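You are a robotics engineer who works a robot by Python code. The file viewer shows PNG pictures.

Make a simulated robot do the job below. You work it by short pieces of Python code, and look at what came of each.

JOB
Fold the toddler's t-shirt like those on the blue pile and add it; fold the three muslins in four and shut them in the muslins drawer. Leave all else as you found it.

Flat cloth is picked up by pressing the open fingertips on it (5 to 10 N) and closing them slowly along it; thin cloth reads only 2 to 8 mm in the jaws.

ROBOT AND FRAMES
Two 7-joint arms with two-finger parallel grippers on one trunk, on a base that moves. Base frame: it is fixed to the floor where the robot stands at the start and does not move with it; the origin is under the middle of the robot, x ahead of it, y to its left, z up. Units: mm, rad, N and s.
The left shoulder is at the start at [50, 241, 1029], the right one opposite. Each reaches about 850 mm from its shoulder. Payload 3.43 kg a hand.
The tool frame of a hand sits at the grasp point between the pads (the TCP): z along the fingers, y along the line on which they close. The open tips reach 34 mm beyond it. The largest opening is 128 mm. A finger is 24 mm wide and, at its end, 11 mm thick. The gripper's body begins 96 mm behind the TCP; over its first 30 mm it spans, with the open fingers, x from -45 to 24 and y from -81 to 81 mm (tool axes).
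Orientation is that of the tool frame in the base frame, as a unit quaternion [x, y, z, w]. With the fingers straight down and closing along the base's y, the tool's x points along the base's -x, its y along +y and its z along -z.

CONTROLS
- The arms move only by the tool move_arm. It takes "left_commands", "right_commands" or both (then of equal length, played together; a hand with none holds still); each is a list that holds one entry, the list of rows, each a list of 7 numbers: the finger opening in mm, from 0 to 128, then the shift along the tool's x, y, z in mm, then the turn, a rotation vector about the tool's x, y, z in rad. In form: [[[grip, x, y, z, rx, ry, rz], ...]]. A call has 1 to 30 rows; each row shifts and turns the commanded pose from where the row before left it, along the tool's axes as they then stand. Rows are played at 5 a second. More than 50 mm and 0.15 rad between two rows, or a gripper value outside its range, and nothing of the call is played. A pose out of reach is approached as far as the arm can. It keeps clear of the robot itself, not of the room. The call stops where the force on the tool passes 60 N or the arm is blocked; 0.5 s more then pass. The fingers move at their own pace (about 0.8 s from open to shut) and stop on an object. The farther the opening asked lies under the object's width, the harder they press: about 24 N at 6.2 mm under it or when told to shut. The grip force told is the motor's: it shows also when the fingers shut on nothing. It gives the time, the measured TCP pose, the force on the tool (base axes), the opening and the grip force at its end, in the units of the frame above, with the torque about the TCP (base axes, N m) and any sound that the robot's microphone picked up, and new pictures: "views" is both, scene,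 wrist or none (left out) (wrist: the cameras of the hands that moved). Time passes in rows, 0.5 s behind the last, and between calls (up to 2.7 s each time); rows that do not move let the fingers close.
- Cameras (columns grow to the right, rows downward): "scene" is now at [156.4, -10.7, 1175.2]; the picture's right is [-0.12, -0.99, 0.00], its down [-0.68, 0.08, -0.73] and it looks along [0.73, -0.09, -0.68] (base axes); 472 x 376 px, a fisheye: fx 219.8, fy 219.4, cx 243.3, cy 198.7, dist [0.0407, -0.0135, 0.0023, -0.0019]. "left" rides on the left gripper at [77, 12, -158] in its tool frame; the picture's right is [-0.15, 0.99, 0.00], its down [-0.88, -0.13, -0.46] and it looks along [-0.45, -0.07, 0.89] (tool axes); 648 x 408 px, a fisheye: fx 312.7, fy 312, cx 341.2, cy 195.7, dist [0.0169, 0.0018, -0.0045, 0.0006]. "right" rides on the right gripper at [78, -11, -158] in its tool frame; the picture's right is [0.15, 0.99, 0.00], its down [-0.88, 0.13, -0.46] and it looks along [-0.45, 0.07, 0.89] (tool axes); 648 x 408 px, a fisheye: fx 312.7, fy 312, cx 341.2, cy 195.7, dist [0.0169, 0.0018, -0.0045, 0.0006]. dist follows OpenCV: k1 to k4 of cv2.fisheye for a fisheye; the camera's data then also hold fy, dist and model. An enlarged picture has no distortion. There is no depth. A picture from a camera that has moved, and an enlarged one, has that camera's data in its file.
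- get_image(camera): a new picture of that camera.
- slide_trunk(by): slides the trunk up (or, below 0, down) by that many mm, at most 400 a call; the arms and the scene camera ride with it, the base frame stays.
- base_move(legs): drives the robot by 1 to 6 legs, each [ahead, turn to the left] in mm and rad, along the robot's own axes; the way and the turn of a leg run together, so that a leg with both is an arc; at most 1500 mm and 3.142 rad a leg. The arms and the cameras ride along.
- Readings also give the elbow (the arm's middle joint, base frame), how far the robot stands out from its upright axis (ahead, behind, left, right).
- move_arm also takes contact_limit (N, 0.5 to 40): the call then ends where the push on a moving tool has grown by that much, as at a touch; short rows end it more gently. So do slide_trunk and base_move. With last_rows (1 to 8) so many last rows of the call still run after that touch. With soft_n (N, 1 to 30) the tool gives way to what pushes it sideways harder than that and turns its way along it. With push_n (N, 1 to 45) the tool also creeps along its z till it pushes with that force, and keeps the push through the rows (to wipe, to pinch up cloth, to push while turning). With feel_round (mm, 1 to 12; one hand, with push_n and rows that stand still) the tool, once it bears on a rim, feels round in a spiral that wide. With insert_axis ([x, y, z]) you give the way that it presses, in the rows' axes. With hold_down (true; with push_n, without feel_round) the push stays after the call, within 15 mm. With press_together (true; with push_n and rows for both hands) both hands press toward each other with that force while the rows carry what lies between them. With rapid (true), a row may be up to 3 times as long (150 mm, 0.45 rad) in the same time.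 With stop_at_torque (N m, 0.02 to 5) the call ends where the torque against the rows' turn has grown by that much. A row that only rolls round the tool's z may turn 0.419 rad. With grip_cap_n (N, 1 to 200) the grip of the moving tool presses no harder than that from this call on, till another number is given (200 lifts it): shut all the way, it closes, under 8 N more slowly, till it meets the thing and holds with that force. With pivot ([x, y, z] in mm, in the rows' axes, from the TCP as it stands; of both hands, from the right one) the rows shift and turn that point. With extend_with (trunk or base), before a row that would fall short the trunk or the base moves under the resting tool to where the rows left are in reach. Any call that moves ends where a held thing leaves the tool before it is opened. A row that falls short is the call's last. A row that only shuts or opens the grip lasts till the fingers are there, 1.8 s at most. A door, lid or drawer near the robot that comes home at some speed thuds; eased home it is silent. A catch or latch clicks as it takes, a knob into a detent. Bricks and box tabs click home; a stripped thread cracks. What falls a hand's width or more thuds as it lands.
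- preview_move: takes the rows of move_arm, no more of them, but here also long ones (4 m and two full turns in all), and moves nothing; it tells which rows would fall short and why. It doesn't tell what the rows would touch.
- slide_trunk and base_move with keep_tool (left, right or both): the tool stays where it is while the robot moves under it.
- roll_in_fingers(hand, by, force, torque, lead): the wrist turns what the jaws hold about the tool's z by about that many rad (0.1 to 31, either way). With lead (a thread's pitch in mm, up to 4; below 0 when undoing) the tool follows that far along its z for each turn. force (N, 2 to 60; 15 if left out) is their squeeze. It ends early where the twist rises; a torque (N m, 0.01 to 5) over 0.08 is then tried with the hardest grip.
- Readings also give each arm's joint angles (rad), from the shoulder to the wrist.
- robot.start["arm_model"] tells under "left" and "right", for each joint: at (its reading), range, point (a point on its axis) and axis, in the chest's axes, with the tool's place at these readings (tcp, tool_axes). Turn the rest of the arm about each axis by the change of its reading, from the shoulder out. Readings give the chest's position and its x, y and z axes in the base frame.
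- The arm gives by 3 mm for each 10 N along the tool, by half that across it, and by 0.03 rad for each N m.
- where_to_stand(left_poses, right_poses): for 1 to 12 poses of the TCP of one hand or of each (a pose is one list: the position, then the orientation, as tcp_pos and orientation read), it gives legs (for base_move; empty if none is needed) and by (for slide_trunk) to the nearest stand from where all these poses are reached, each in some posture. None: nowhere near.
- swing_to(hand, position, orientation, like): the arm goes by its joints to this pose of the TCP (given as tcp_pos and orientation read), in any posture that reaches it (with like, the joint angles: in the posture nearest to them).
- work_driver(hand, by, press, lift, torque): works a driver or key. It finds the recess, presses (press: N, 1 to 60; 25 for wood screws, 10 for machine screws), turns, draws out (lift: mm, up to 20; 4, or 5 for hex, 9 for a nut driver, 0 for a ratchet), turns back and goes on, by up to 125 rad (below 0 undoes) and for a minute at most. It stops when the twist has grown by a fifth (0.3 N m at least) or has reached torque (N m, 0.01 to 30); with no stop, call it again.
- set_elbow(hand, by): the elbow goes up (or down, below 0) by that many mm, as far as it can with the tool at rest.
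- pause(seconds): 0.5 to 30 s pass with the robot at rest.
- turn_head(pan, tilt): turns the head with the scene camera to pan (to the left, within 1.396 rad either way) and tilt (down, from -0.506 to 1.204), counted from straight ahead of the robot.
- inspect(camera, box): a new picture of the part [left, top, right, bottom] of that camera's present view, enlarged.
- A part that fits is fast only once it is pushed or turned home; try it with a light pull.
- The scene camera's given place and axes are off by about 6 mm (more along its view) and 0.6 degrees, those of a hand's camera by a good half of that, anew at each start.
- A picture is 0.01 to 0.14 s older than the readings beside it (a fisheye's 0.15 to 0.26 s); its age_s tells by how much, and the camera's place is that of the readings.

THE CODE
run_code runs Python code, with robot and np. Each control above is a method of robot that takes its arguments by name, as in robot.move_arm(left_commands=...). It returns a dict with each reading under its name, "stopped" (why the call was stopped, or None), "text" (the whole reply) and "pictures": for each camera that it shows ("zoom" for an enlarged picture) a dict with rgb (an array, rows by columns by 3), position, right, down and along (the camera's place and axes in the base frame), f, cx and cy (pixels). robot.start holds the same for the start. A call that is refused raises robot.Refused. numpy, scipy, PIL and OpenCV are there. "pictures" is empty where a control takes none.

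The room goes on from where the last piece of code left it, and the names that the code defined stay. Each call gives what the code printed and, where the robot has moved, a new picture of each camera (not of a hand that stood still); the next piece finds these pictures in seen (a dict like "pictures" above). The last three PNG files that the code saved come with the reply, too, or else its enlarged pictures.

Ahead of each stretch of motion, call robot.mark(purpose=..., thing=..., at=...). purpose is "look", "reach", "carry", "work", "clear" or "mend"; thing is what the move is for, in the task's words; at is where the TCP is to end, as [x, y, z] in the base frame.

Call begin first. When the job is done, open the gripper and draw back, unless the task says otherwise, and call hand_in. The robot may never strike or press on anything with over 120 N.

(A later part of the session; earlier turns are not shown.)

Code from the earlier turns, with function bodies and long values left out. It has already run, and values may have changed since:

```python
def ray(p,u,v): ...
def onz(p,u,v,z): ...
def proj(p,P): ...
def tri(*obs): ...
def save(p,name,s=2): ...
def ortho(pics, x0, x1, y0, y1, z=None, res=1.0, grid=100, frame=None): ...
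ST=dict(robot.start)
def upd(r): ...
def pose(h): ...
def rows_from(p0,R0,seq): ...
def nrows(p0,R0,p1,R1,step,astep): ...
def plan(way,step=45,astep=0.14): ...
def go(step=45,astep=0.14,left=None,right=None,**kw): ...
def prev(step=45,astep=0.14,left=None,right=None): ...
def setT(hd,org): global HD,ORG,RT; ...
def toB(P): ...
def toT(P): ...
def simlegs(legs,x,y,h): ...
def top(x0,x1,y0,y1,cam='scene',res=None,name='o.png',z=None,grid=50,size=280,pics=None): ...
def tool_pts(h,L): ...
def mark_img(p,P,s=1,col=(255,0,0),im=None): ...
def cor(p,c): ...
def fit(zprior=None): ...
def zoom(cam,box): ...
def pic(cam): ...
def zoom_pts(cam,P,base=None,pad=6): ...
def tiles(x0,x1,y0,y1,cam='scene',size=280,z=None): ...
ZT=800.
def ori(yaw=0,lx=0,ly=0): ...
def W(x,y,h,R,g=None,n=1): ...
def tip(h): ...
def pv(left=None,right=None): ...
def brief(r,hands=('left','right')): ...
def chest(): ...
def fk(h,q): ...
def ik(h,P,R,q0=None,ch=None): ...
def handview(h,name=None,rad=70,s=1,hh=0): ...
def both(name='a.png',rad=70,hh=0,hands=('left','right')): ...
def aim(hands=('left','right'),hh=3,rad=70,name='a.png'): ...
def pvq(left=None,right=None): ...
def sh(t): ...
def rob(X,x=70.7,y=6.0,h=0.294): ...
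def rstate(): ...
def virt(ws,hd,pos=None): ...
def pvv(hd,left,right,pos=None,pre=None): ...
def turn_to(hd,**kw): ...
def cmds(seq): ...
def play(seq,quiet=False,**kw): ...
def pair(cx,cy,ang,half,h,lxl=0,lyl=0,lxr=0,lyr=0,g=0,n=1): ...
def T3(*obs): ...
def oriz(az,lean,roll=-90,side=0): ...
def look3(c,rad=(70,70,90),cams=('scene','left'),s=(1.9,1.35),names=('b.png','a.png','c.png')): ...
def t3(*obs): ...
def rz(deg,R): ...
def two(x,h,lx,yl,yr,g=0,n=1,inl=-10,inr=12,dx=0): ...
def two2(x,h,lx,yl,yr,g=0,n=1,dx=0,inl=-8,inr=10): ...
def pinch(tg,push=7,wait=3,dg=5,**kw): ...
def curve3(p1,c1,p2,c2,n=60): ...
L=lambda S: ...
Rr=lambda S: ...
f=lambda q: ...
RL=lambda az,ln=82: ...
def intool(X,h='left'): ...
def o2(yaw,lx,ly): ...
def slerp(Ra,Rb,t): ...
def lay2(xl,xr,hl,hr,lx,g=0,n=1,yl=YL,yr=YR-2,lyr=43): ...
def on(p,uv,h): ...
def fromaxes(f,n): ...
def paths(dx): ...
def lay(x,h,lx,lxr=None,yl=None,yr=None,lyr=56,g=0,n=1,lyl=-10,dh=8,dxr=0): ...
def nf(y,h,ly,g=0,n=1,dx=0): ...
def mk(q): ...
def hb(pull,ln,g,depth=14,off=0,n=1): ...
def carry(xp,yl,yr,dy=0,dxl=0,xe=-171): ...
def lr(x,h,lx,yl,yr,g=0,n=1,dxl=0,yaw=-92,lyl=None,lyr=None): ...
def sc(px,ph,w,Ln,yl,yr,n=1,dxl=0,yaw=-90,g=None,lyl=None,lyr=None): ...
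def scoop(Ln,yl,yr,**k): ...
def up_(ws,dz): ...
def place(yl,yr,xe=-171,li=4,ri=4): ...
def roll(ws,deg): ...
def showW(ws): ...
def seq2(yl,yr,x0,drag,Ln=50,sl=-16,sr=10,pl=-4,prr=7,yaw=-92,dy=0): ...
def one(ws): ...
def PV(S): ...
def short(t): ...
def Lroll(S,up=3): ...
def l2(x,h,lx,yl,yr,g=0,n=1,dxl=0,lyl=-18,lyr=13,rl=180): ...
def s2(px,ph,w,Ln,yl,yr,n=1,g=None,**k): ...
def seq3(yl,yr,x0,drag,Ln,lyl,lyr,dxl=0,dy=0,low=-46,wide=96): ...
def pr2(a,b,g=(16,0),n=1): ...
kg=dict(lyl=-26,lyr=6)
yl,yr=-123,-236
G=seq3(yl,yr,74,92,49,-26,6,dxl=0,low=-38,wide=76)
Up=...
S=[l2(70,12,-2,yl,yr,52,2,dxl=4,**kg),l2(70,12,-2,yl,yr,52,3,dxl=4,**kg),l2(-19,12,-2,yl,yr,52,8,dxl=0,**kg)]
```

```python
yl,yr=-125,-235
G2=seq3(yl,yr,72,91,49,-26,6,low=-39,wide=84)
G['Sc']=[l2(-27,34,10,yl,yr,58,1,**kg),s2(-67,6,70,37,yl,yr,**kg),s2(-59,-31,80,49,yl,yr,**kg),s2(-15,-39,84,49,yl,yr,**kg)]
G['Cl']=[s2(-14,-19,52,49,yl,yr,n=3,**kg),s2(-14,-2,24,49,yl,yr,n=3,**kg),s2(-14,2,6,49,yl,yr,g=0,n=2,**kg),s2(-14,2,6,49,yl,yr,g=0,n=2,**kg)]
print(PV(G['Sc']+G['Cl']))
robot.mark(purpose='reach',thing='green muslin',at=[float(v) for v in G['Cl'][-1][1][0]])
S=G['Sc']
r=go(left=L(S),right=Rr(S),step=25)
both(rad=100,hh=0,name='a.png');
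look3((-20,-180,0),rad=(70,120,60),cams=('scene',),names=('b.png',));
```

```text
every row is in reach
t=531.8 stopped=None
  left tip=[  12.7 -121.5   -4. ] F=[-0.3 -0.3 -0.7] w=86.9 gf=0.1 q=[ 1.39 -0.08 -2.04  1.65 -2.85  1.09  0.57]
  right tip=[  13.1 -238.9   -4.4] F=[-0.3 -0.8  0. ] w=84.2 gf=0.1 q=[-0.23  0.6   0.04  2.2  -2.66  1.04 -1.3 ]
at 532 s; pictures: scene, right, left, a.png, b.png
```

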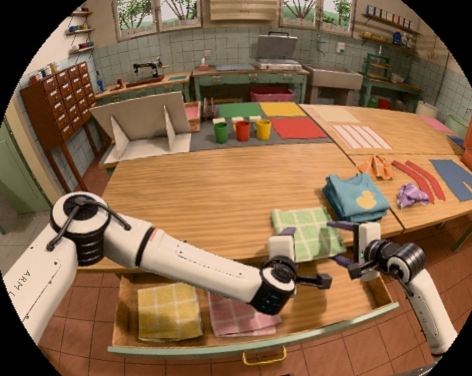

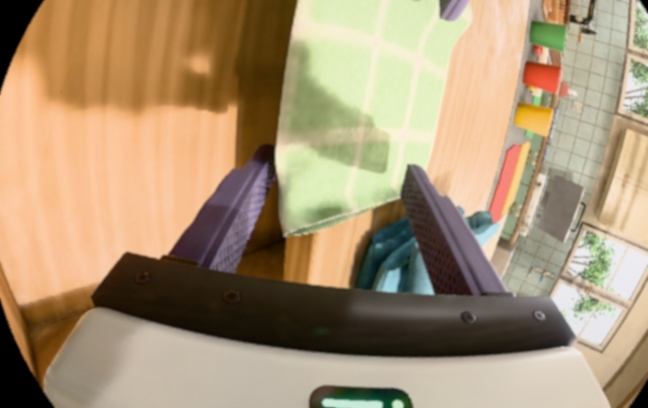

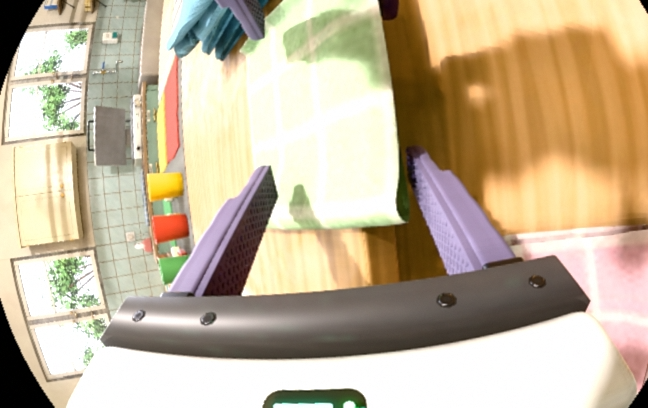

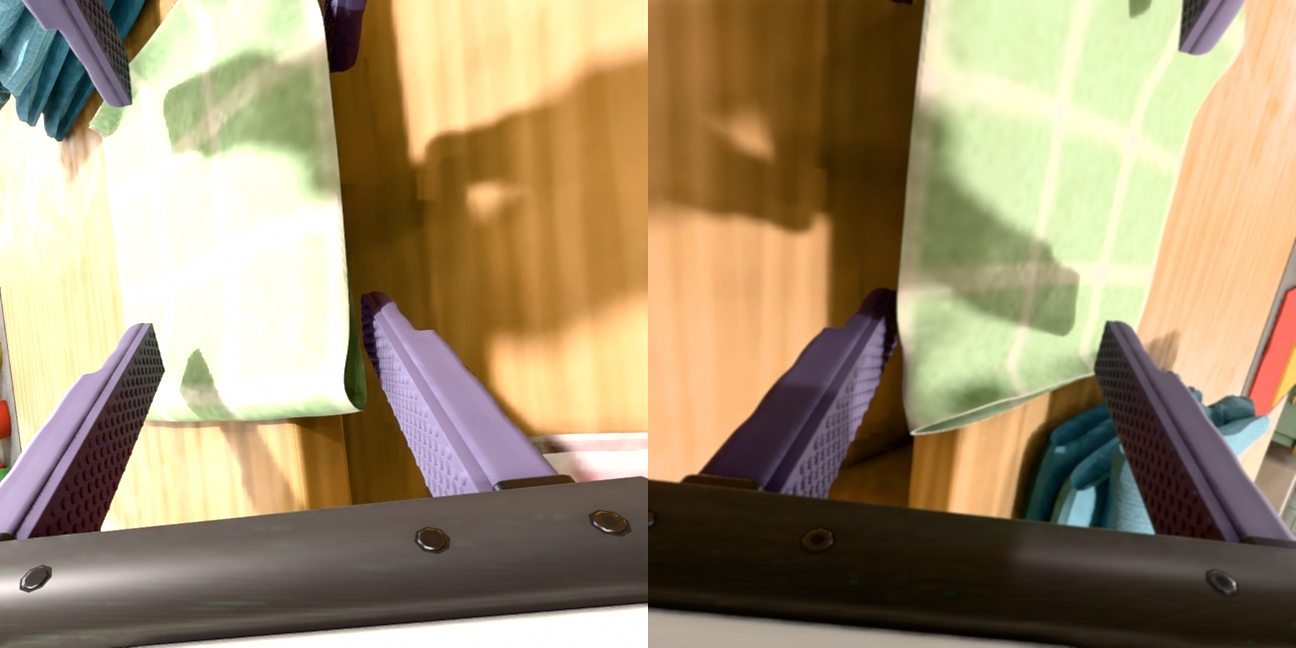

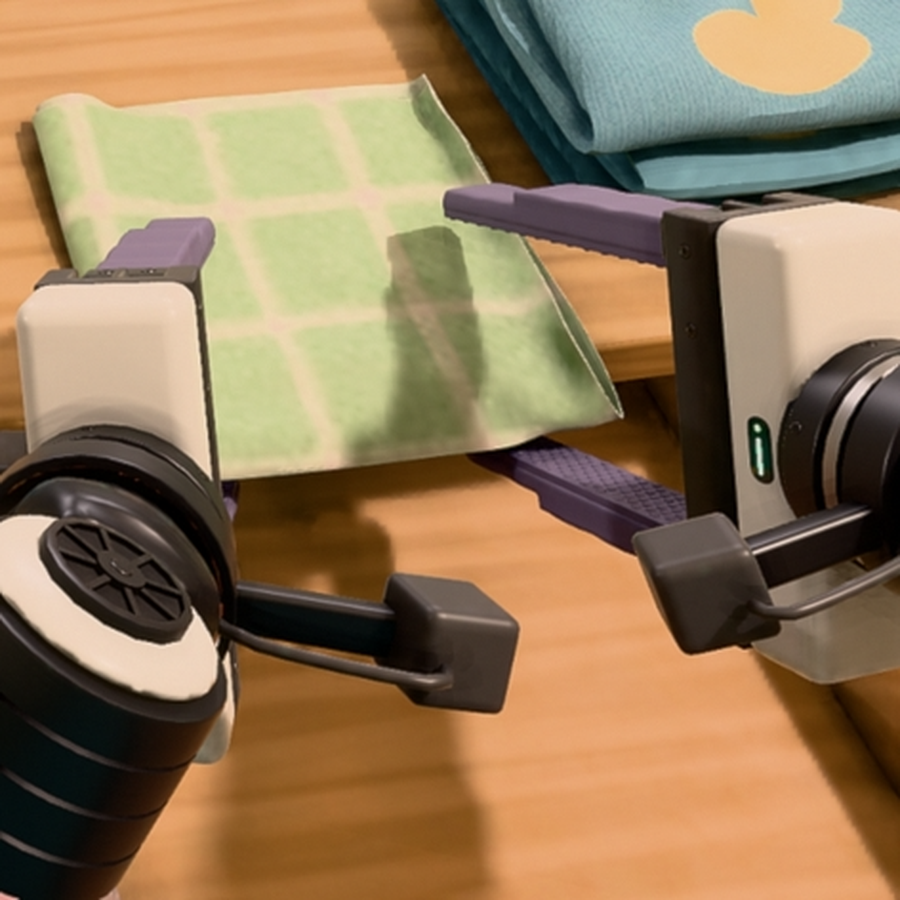

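```python
S=G['Cl']
r=go(left=L(S),right=Rr(S),step=25)
both(rad=100,hh=0,name='a.png');
look3((20,-180,0),rad=(100,120,60),cams=('scene',),names=('b.png',));
print('elbows',toT(ST['left_elbow'])-[0,0,ZT],toT(ST['right_elbow'])-[0,0,ZT])
for dy in (0,-15,-25):
    y1,y2=yl+dy,yr+dy
    G['Aa']=[l2(-10,60,42,yl,yr,**kg),l2(-8,118,32,yl+dy/2,yr+dy/2,**kg),l2(-35,152,23,y1,y2,**kg),l2(-33,122,22,y1,y2,**kg),l2(-23,58,22,y1,y2,**kg)]
    G['Bb']=[l2(xx,h,lx,y1,y2,**kg) for xx,h,lx in ((-22,24,23),(-48,-6,24),(-80,-42,24),(-108,-77,23),(-123,-99,22))]
    G['Cc']=[l2(-125,-95,22,y1,y2,44,3,**kg),l2(-136,-66,17,y1,y2,44,2,**kg),l2(-142,-25,10,y1,y2,44,2,**kg)]
    print(dy,PV(G['Aa']+G['Bb']+G['Cc']))
```

```text
t=533.9 stopped=None
  left tip=[ -12.7 -126.6    6.1] F=[1.4 0.1 2.7] w=5.7 gf=3.7 q=[ 1.39 -0.1  -2.03  1.72 -2.86  1.18  0.58]
  right tip=[ -12.5 -231.8    4.3] F=[-0.3  0.6 -0.6] w=12.9 gf=21.7 q=[-0.33  0.59  0.08  2.3  -2.69  1.04 -1.28]
elbows [-114.11768771  253.83827417  285.        ] [-494.69573349 -338.06678669  100.5       ]
0 every row is in reach
-15 every row is in reach
-25 every row is in reach
at 534 s; pictures: scene, right, left, a.png, b.png
```

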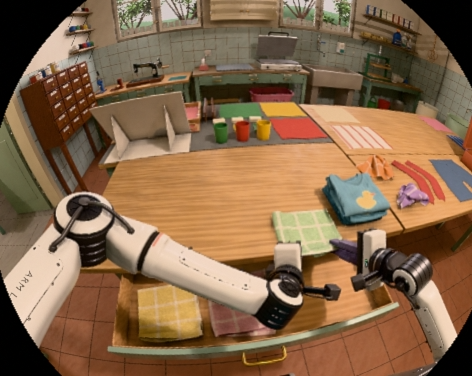

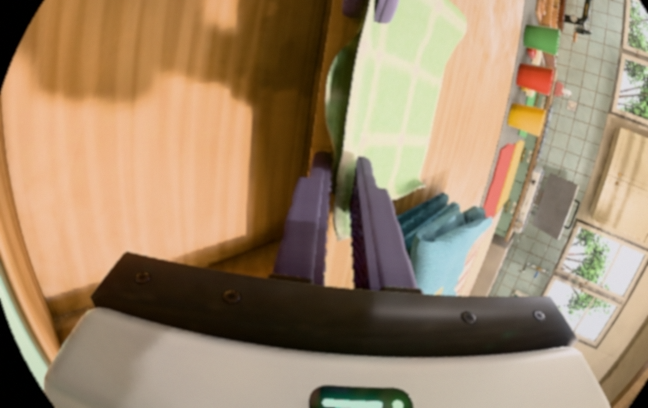

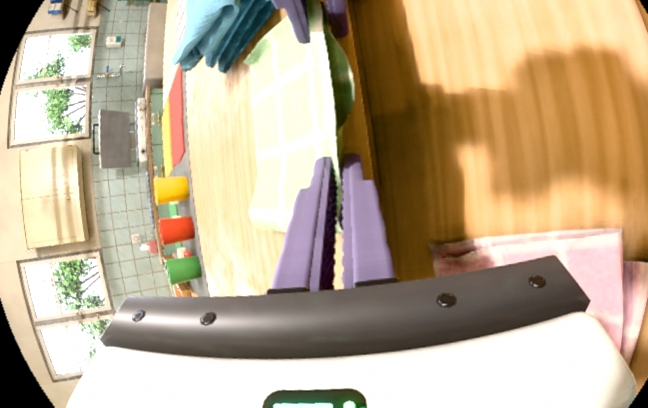

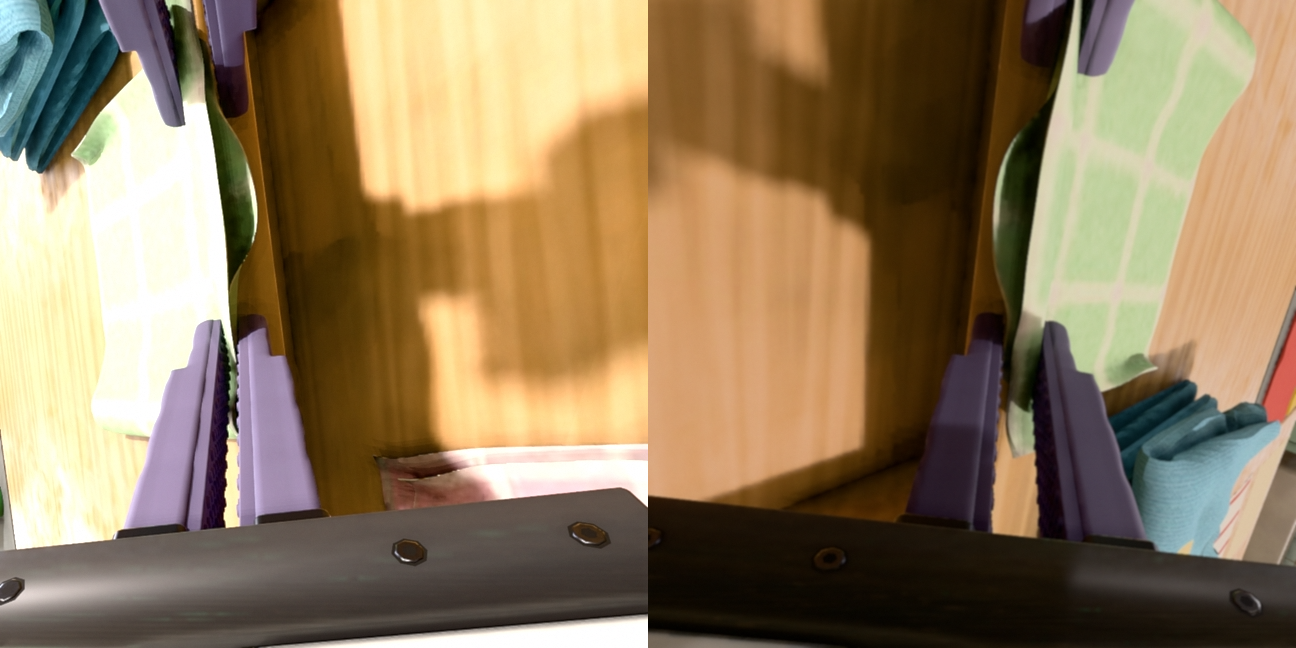

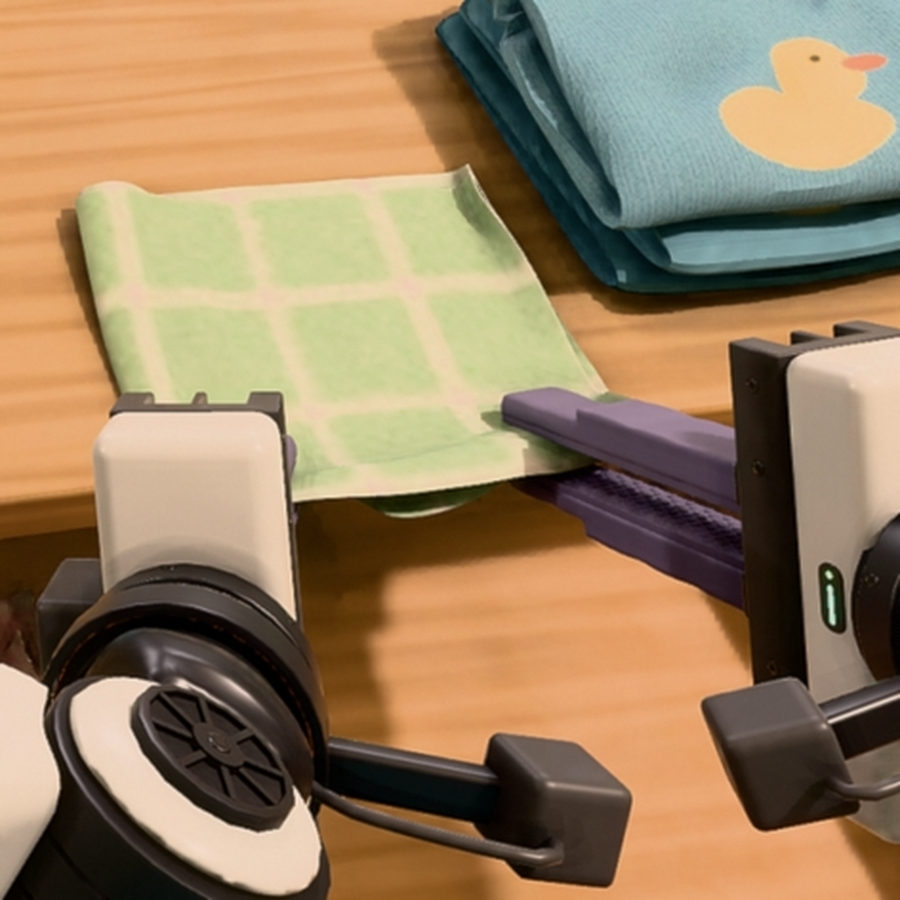

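```python
dy=-22
yl,yr=-125,-234
y1,y2=yl+dy,yr+dy
G['Aa']=[l2(-10,60,42,yl,yr,**kg),l2(-8,118,32,yl+dy/2,yr+dy/2,**kg),l2(-35,156,23,y1,y2,**kg),l2(-33,126,22,y1,y2,**kg),l2(-23,60,22,y1,y2,**kg)]
G['Bb']=[l2(xx,h,lx,y1,y2,**kg) for xx,h,lx in ((-22,26,23),(-48,-4,24),(-80,-40,24),(-110,-76,23),(-126,-99,22))]
robot.mark(purpose='carry',thing='green muslin',at=[float(v) for v in G['Bb'][-1][1][0]])
S=G['Aa'][:1]
r=go(left=L(S),right=Rr(S),step=18)
both(rad=110,hh=30,name='a.png');
look3((20,-180,20),rad=(100,120,60),cams=('scene',),names=('b.png',));
```

```text
t=535.3 stopped=None
  left tip=[ -10.5 -125.    58.3] F=[ 0.2 -1.5 -0.2] w=2.7 gf=24.5 q=[ 1.54 -0.05 -1.9   1.78 -2.57  1.13  0.48]
  right tip=[  -9.9 -233.    60.1] F=[ 0.1  1.1 -0.6] w=12.9 gf=21.6 q=[-0.06  0.7   0.08  2.36 -2.49  1.43 -1.18]
at 535 s; pictures: scene, right, left, a.png, b.png
```

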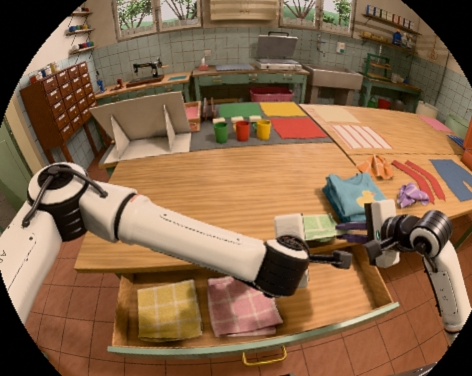

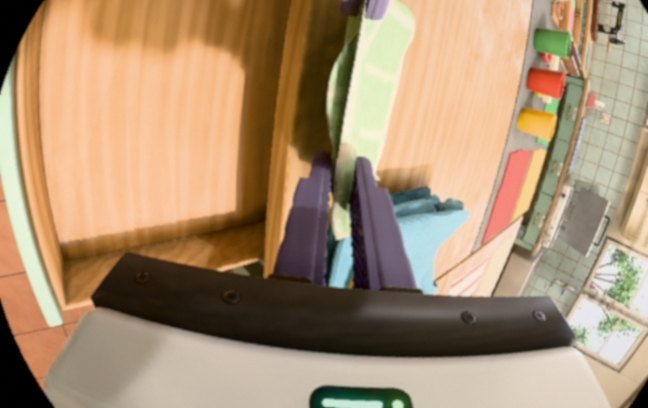

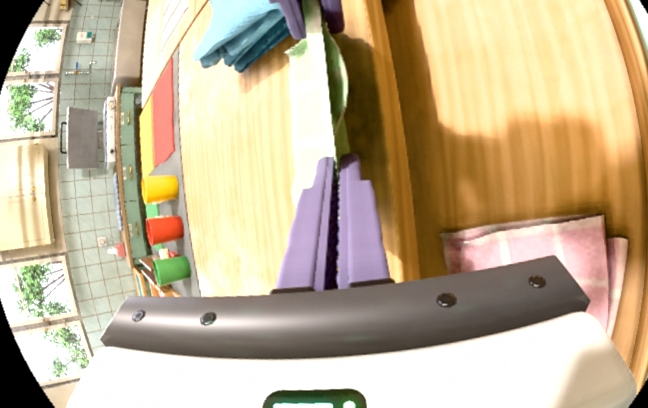

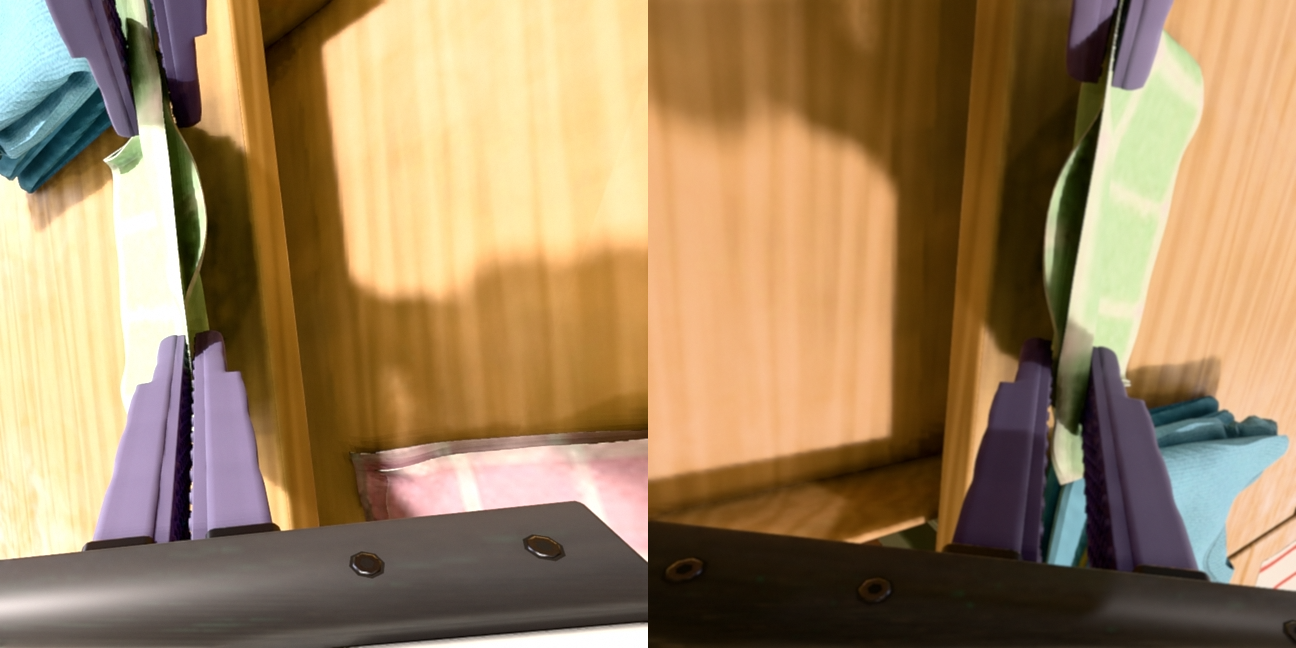

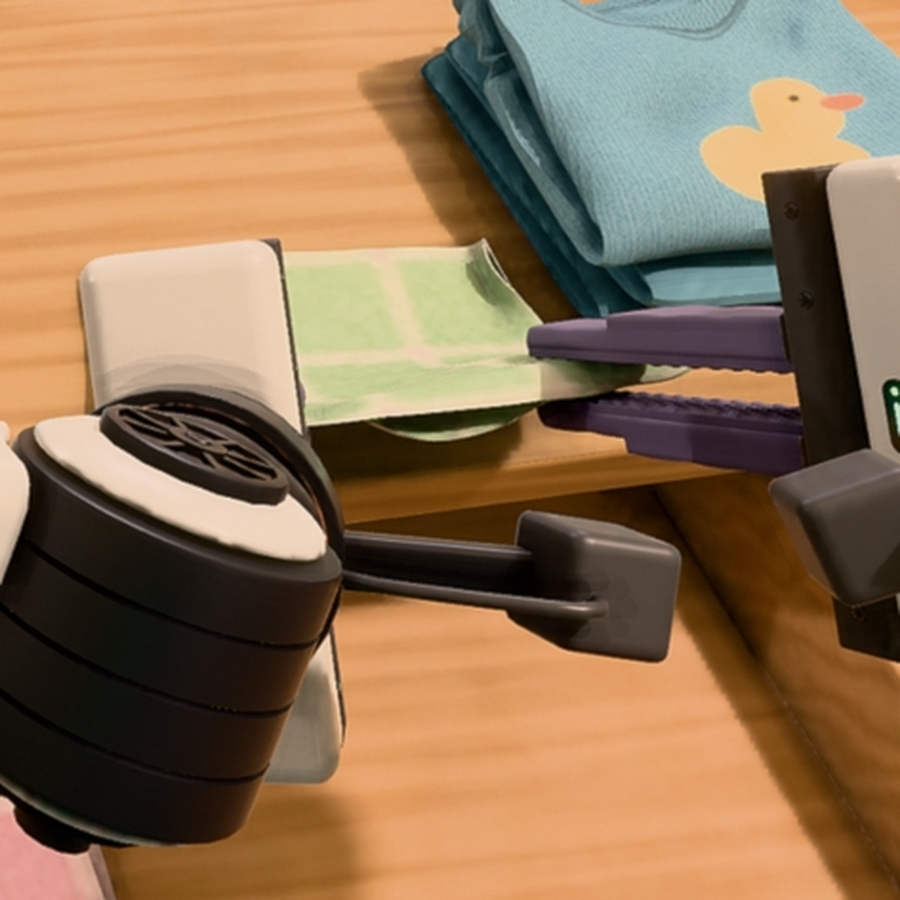

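```python
S=G['Aa'][1:]
r=go(left=L(S),right=Rr(S),step=21)
both(rad=130,hh=-20,name='a.png');
look3((-20,-200,-20),rad=(60,120,110),cams=('scene',),names=('b.png',));
print('elbows',toT(ST['left_elbow'])-[0,0,ZT],toT(ST['right_elbow'])-[0,0,ZT])
```

```text
t=538.4 stopped=None
  left tip=[ -22.3 -147.8   60.2] F=[-0.1 -2.4  0.3] w=2.7 gf=24.5 q=[ 1.53 -0.05 -1.74  1.58 -2.08  1.    0.17]
  right tip=[ -23.8 -256.5   60.5] F=[ 0.5  1.9 -0.2] w=13.0 gf=21.9 q=[ 0.36  1.09 -0.28  2.15 -2.04  1.54 -0.96]
elbows [-104.52155216  267.48357308  333.4       ] [-363.86214365 -442.25628602  218.2       ]
at 539 s; pictures: scene, right, left, a.png, b.png
```

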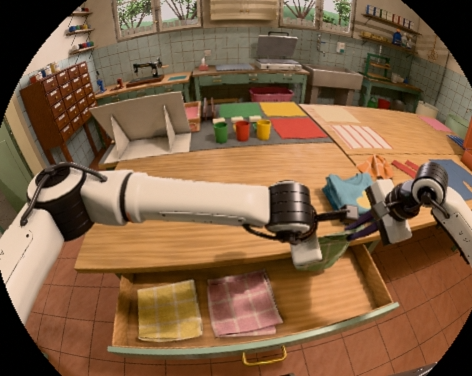

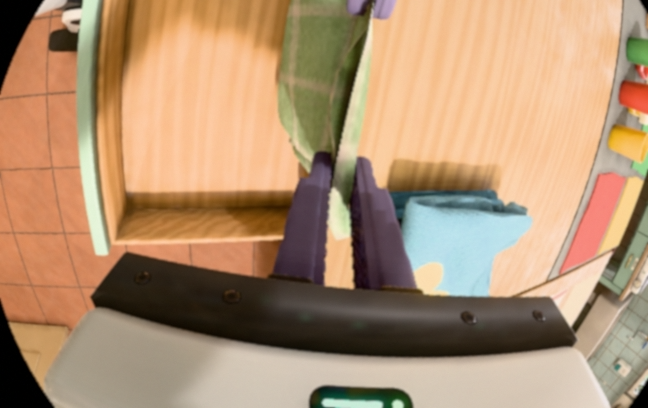

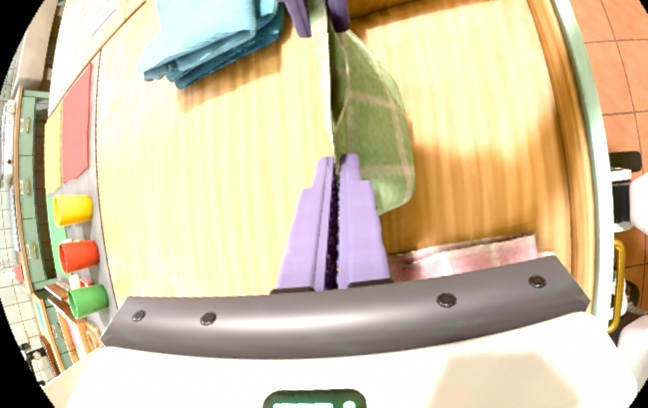

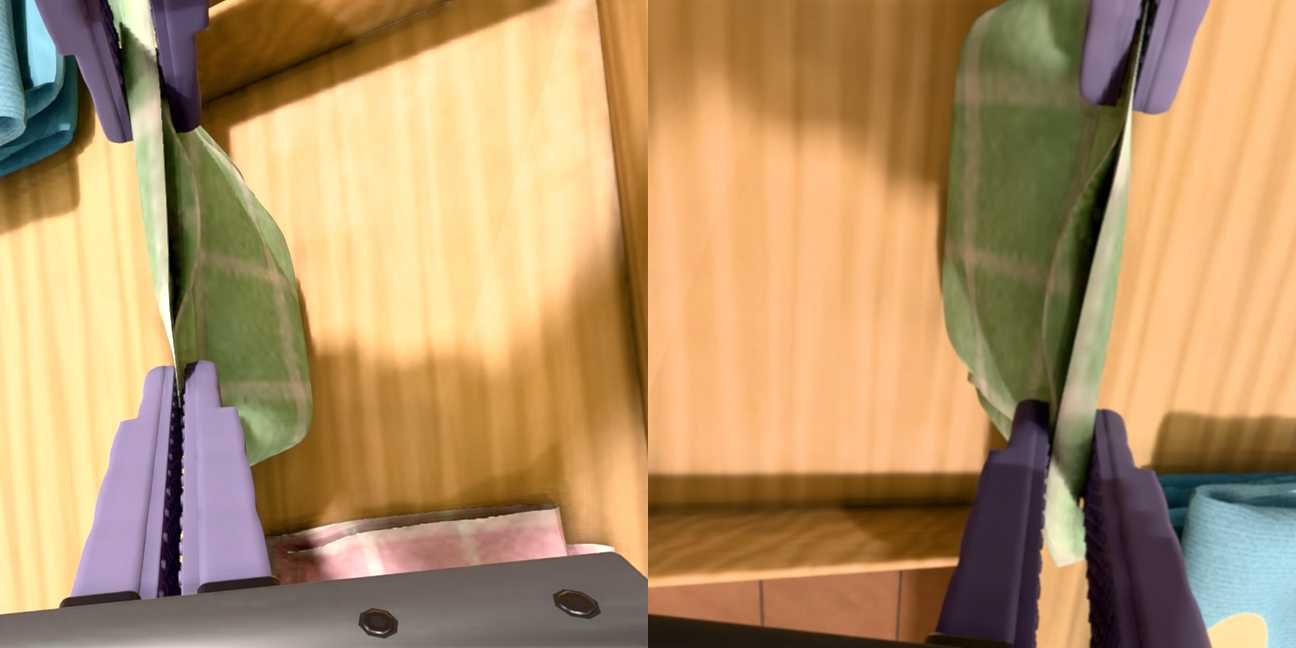

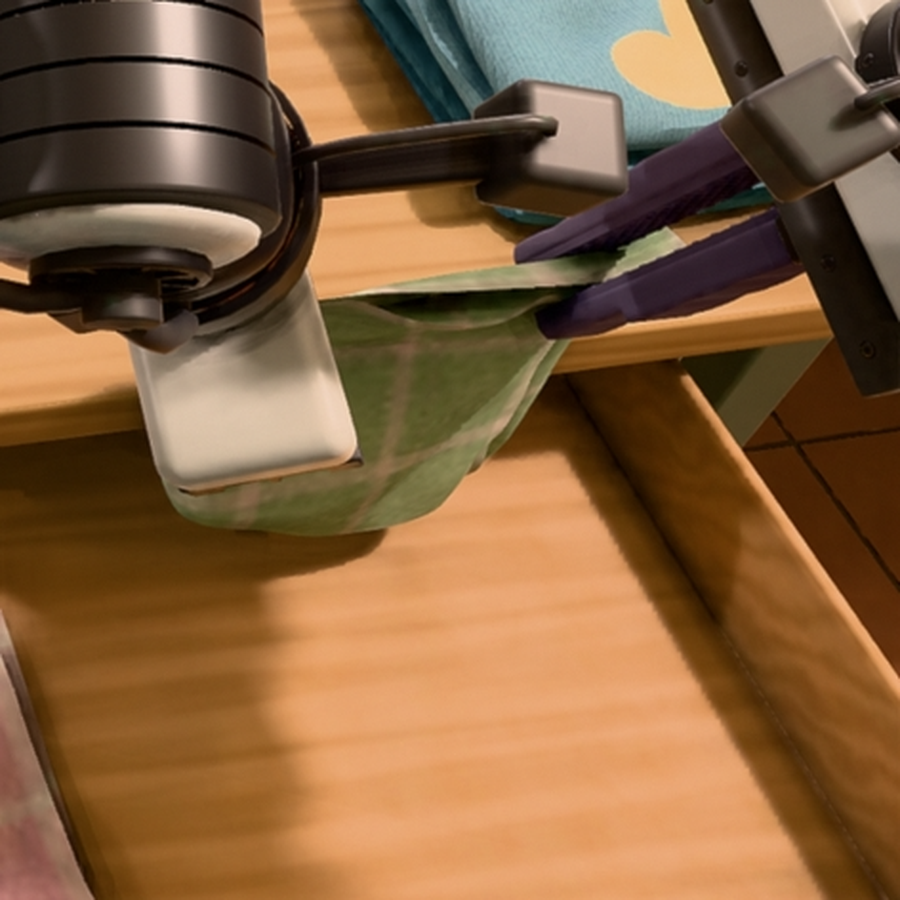

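```python
zz=look3((-25,-200,-10),rad=(50,110,70),cams=('left','right','scene'),names=('a.png','b.png','c.png'))
```

```text
at 540 s; pictures: a.png, b.png, c.png
```

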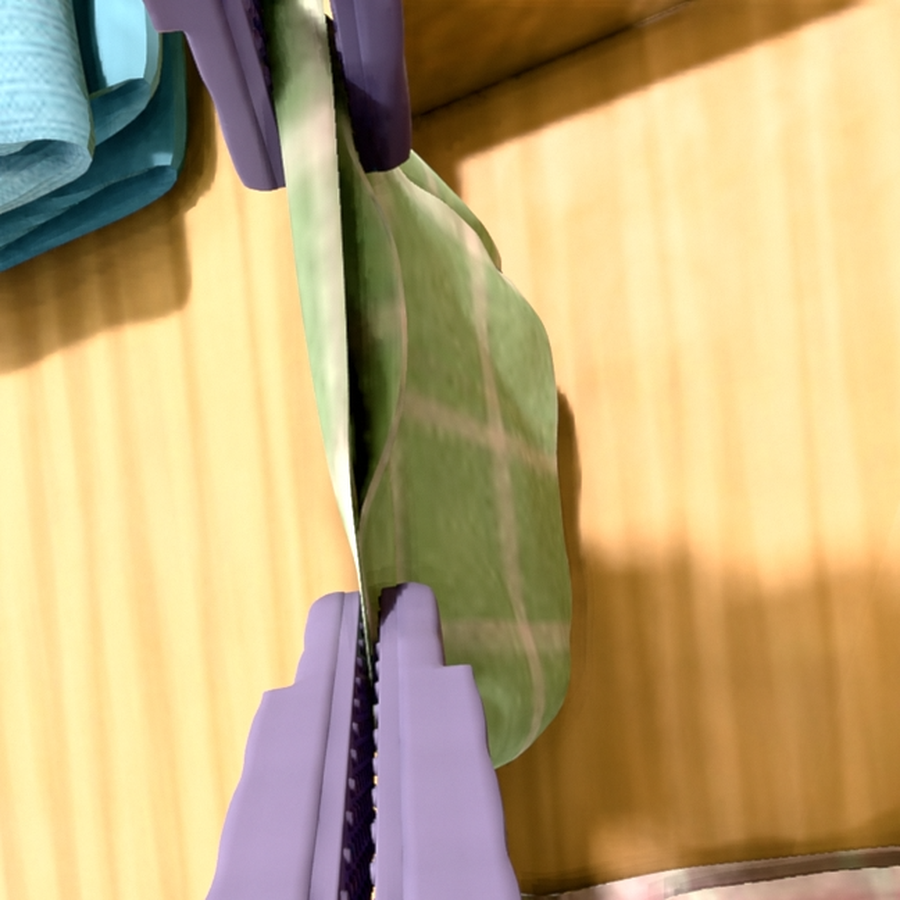

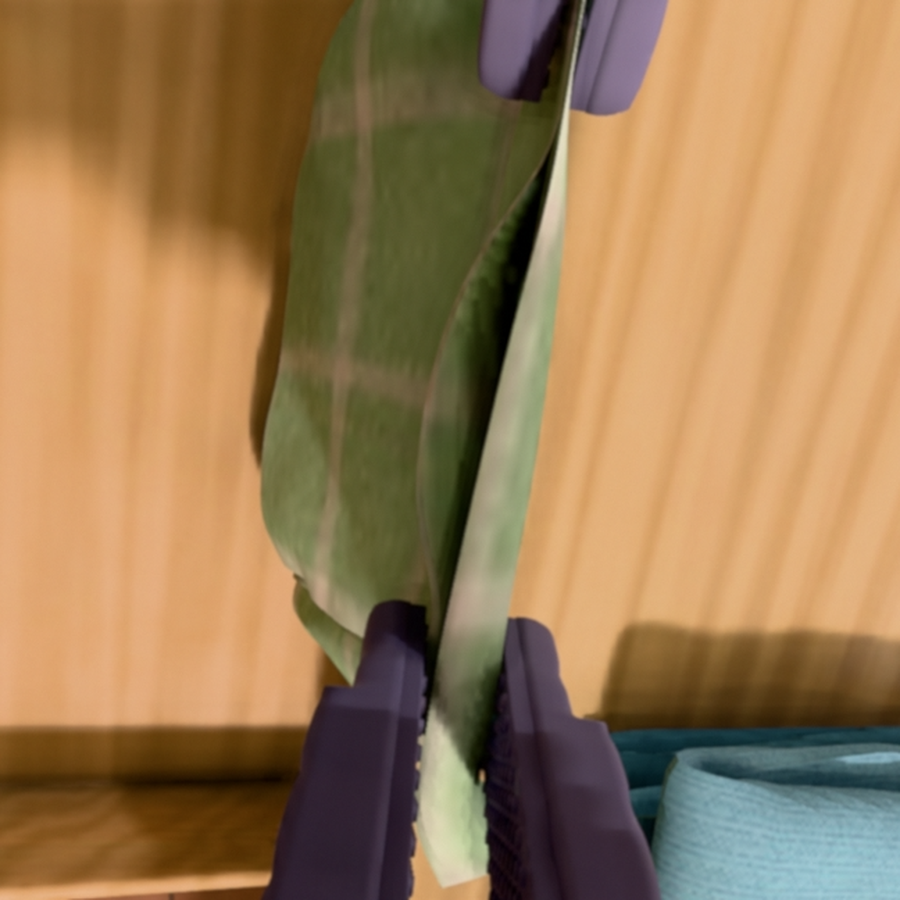

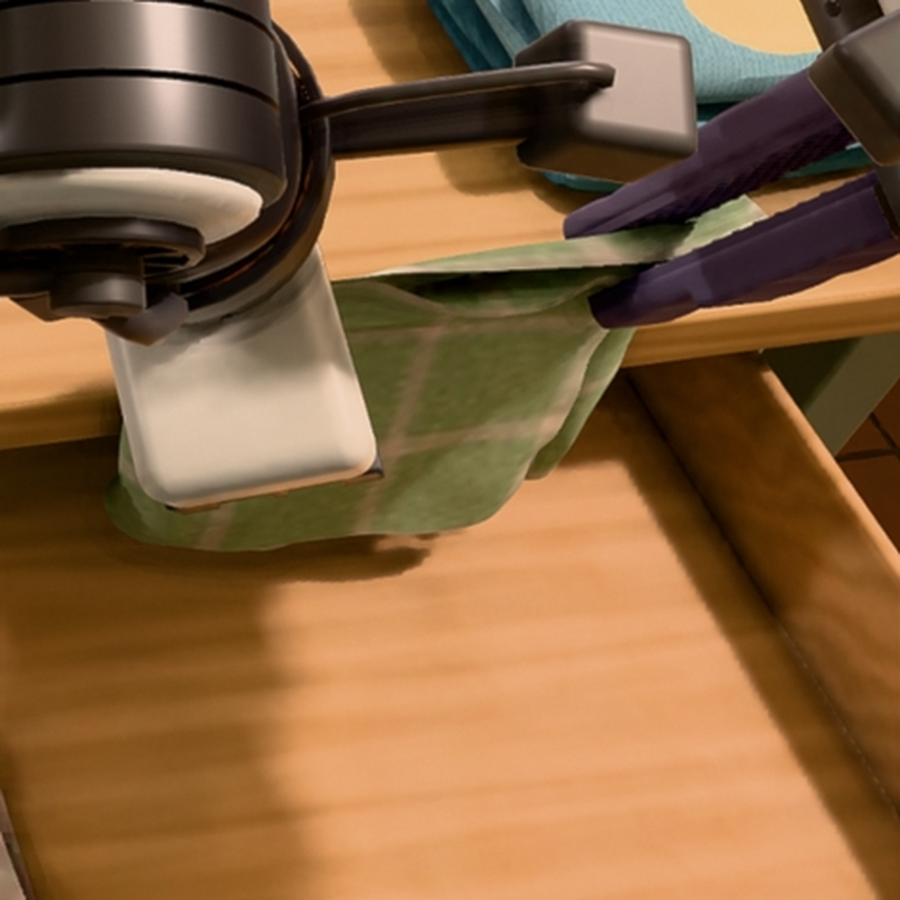

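```python
print(t3((zz[0],497,437),(zz[1],340,372),(zz[2],392,447)))
print(t3((zz[0],556,467),(zz[1],280,355),(zz[2],362,534)))
print(t3((zz[0],568,635),(zz[1],310,122),(zz[2],207,550)))
zz=look3((-25,-200,-10),rad=(50,110,70),cams=('left','right','scene'),names=('a.png','b.png','c.png'))
```

```text
(array([ -29.7, -204.7,  -22. ]), array([2.2, 1.5, 1. ]))
(array([ -33.9, -203.8,  -72. ]), array([2.8, 1.2, 1.7]))
(array([ -32.8, -144.8,  -66.1]), array([2.2, 0.6, 2.1]))
at 540 s; pictures: a.png, b.png, c.png
```

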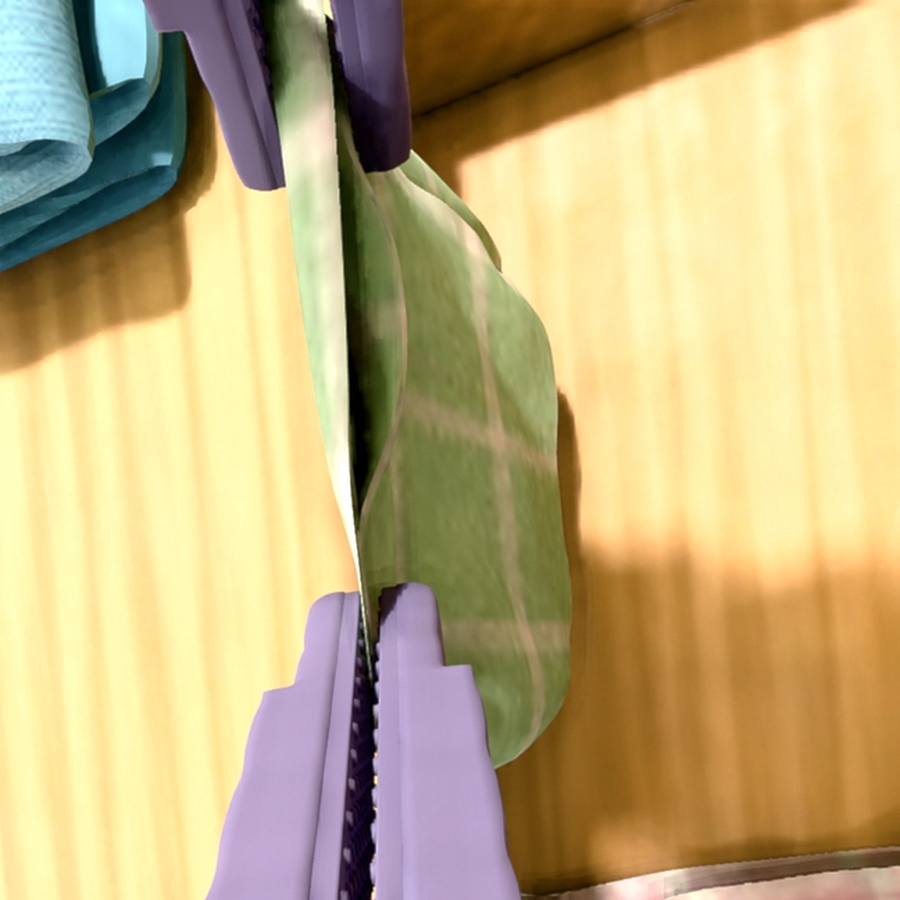

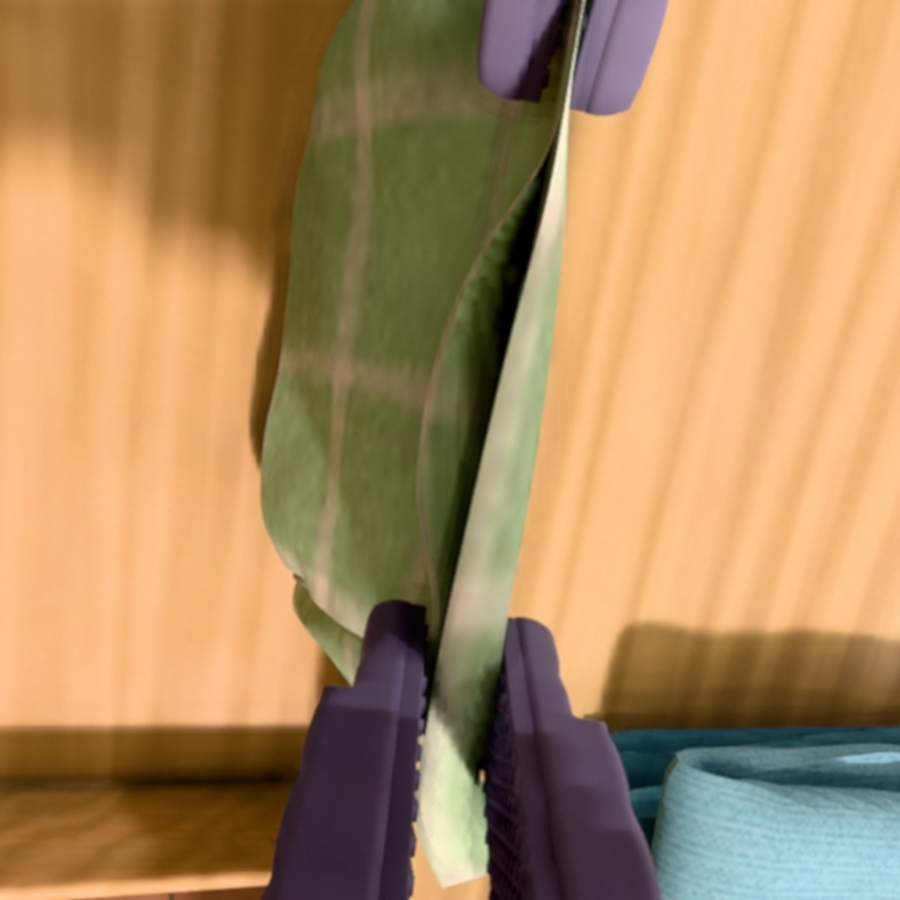

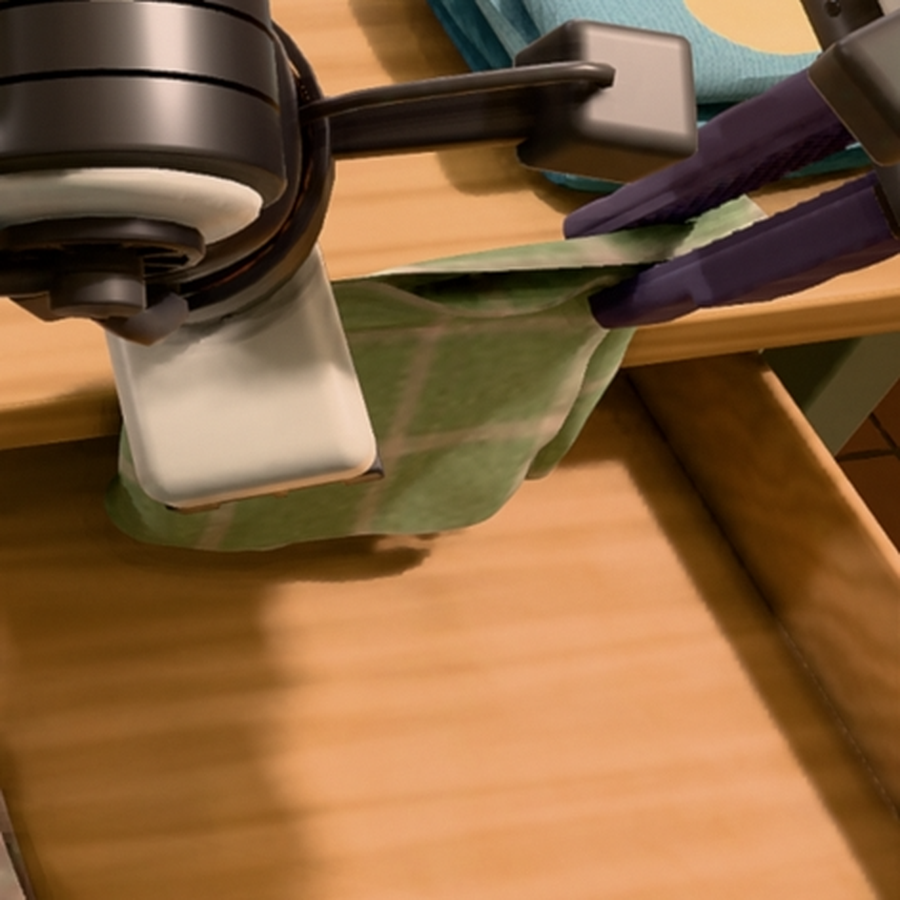

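```python
S=[l2(xx,h,lx,y1,y2,**kg) for xx,h,lx in ((-24,28,23),(-46,0,24))]
r=go(left=L(S),right=Rr(S),step=16)
zz=look3((-25,-200,-60),rad=(50,110,60),cams=('left','right','scene'),names=('a.png','b.png','c.png'))
print('elbows',toT(ST['left_elbow'])-[0,0,ZT],toT(ST['right_elbow'])-[0,0,ZT])
```

```text
t=542.0 stopped=None
  left tip=[ -47.8 -147.6   -2.5] F=[-0.4 -3.5  0.1] w=2.7 gf=23.8 q=[ 1.43 -0.08 -1.85  1.61 -2.29  0.98  0.33]
  right tip=[ -44.5 -256.2   -3. ] F=[0.  3.3 0. ] w=13.0 gf=22.0 q=[ 0.07  1.13 -0.25  2.2  -2.2   1.3  -0.94]
elbows [-109.75398098  261.04993581  298.        ] [-403.09616876 -450.10111064  215.9       ]
at 542 s; pictures: scene, right, left, a.png, b.png, c.png
```

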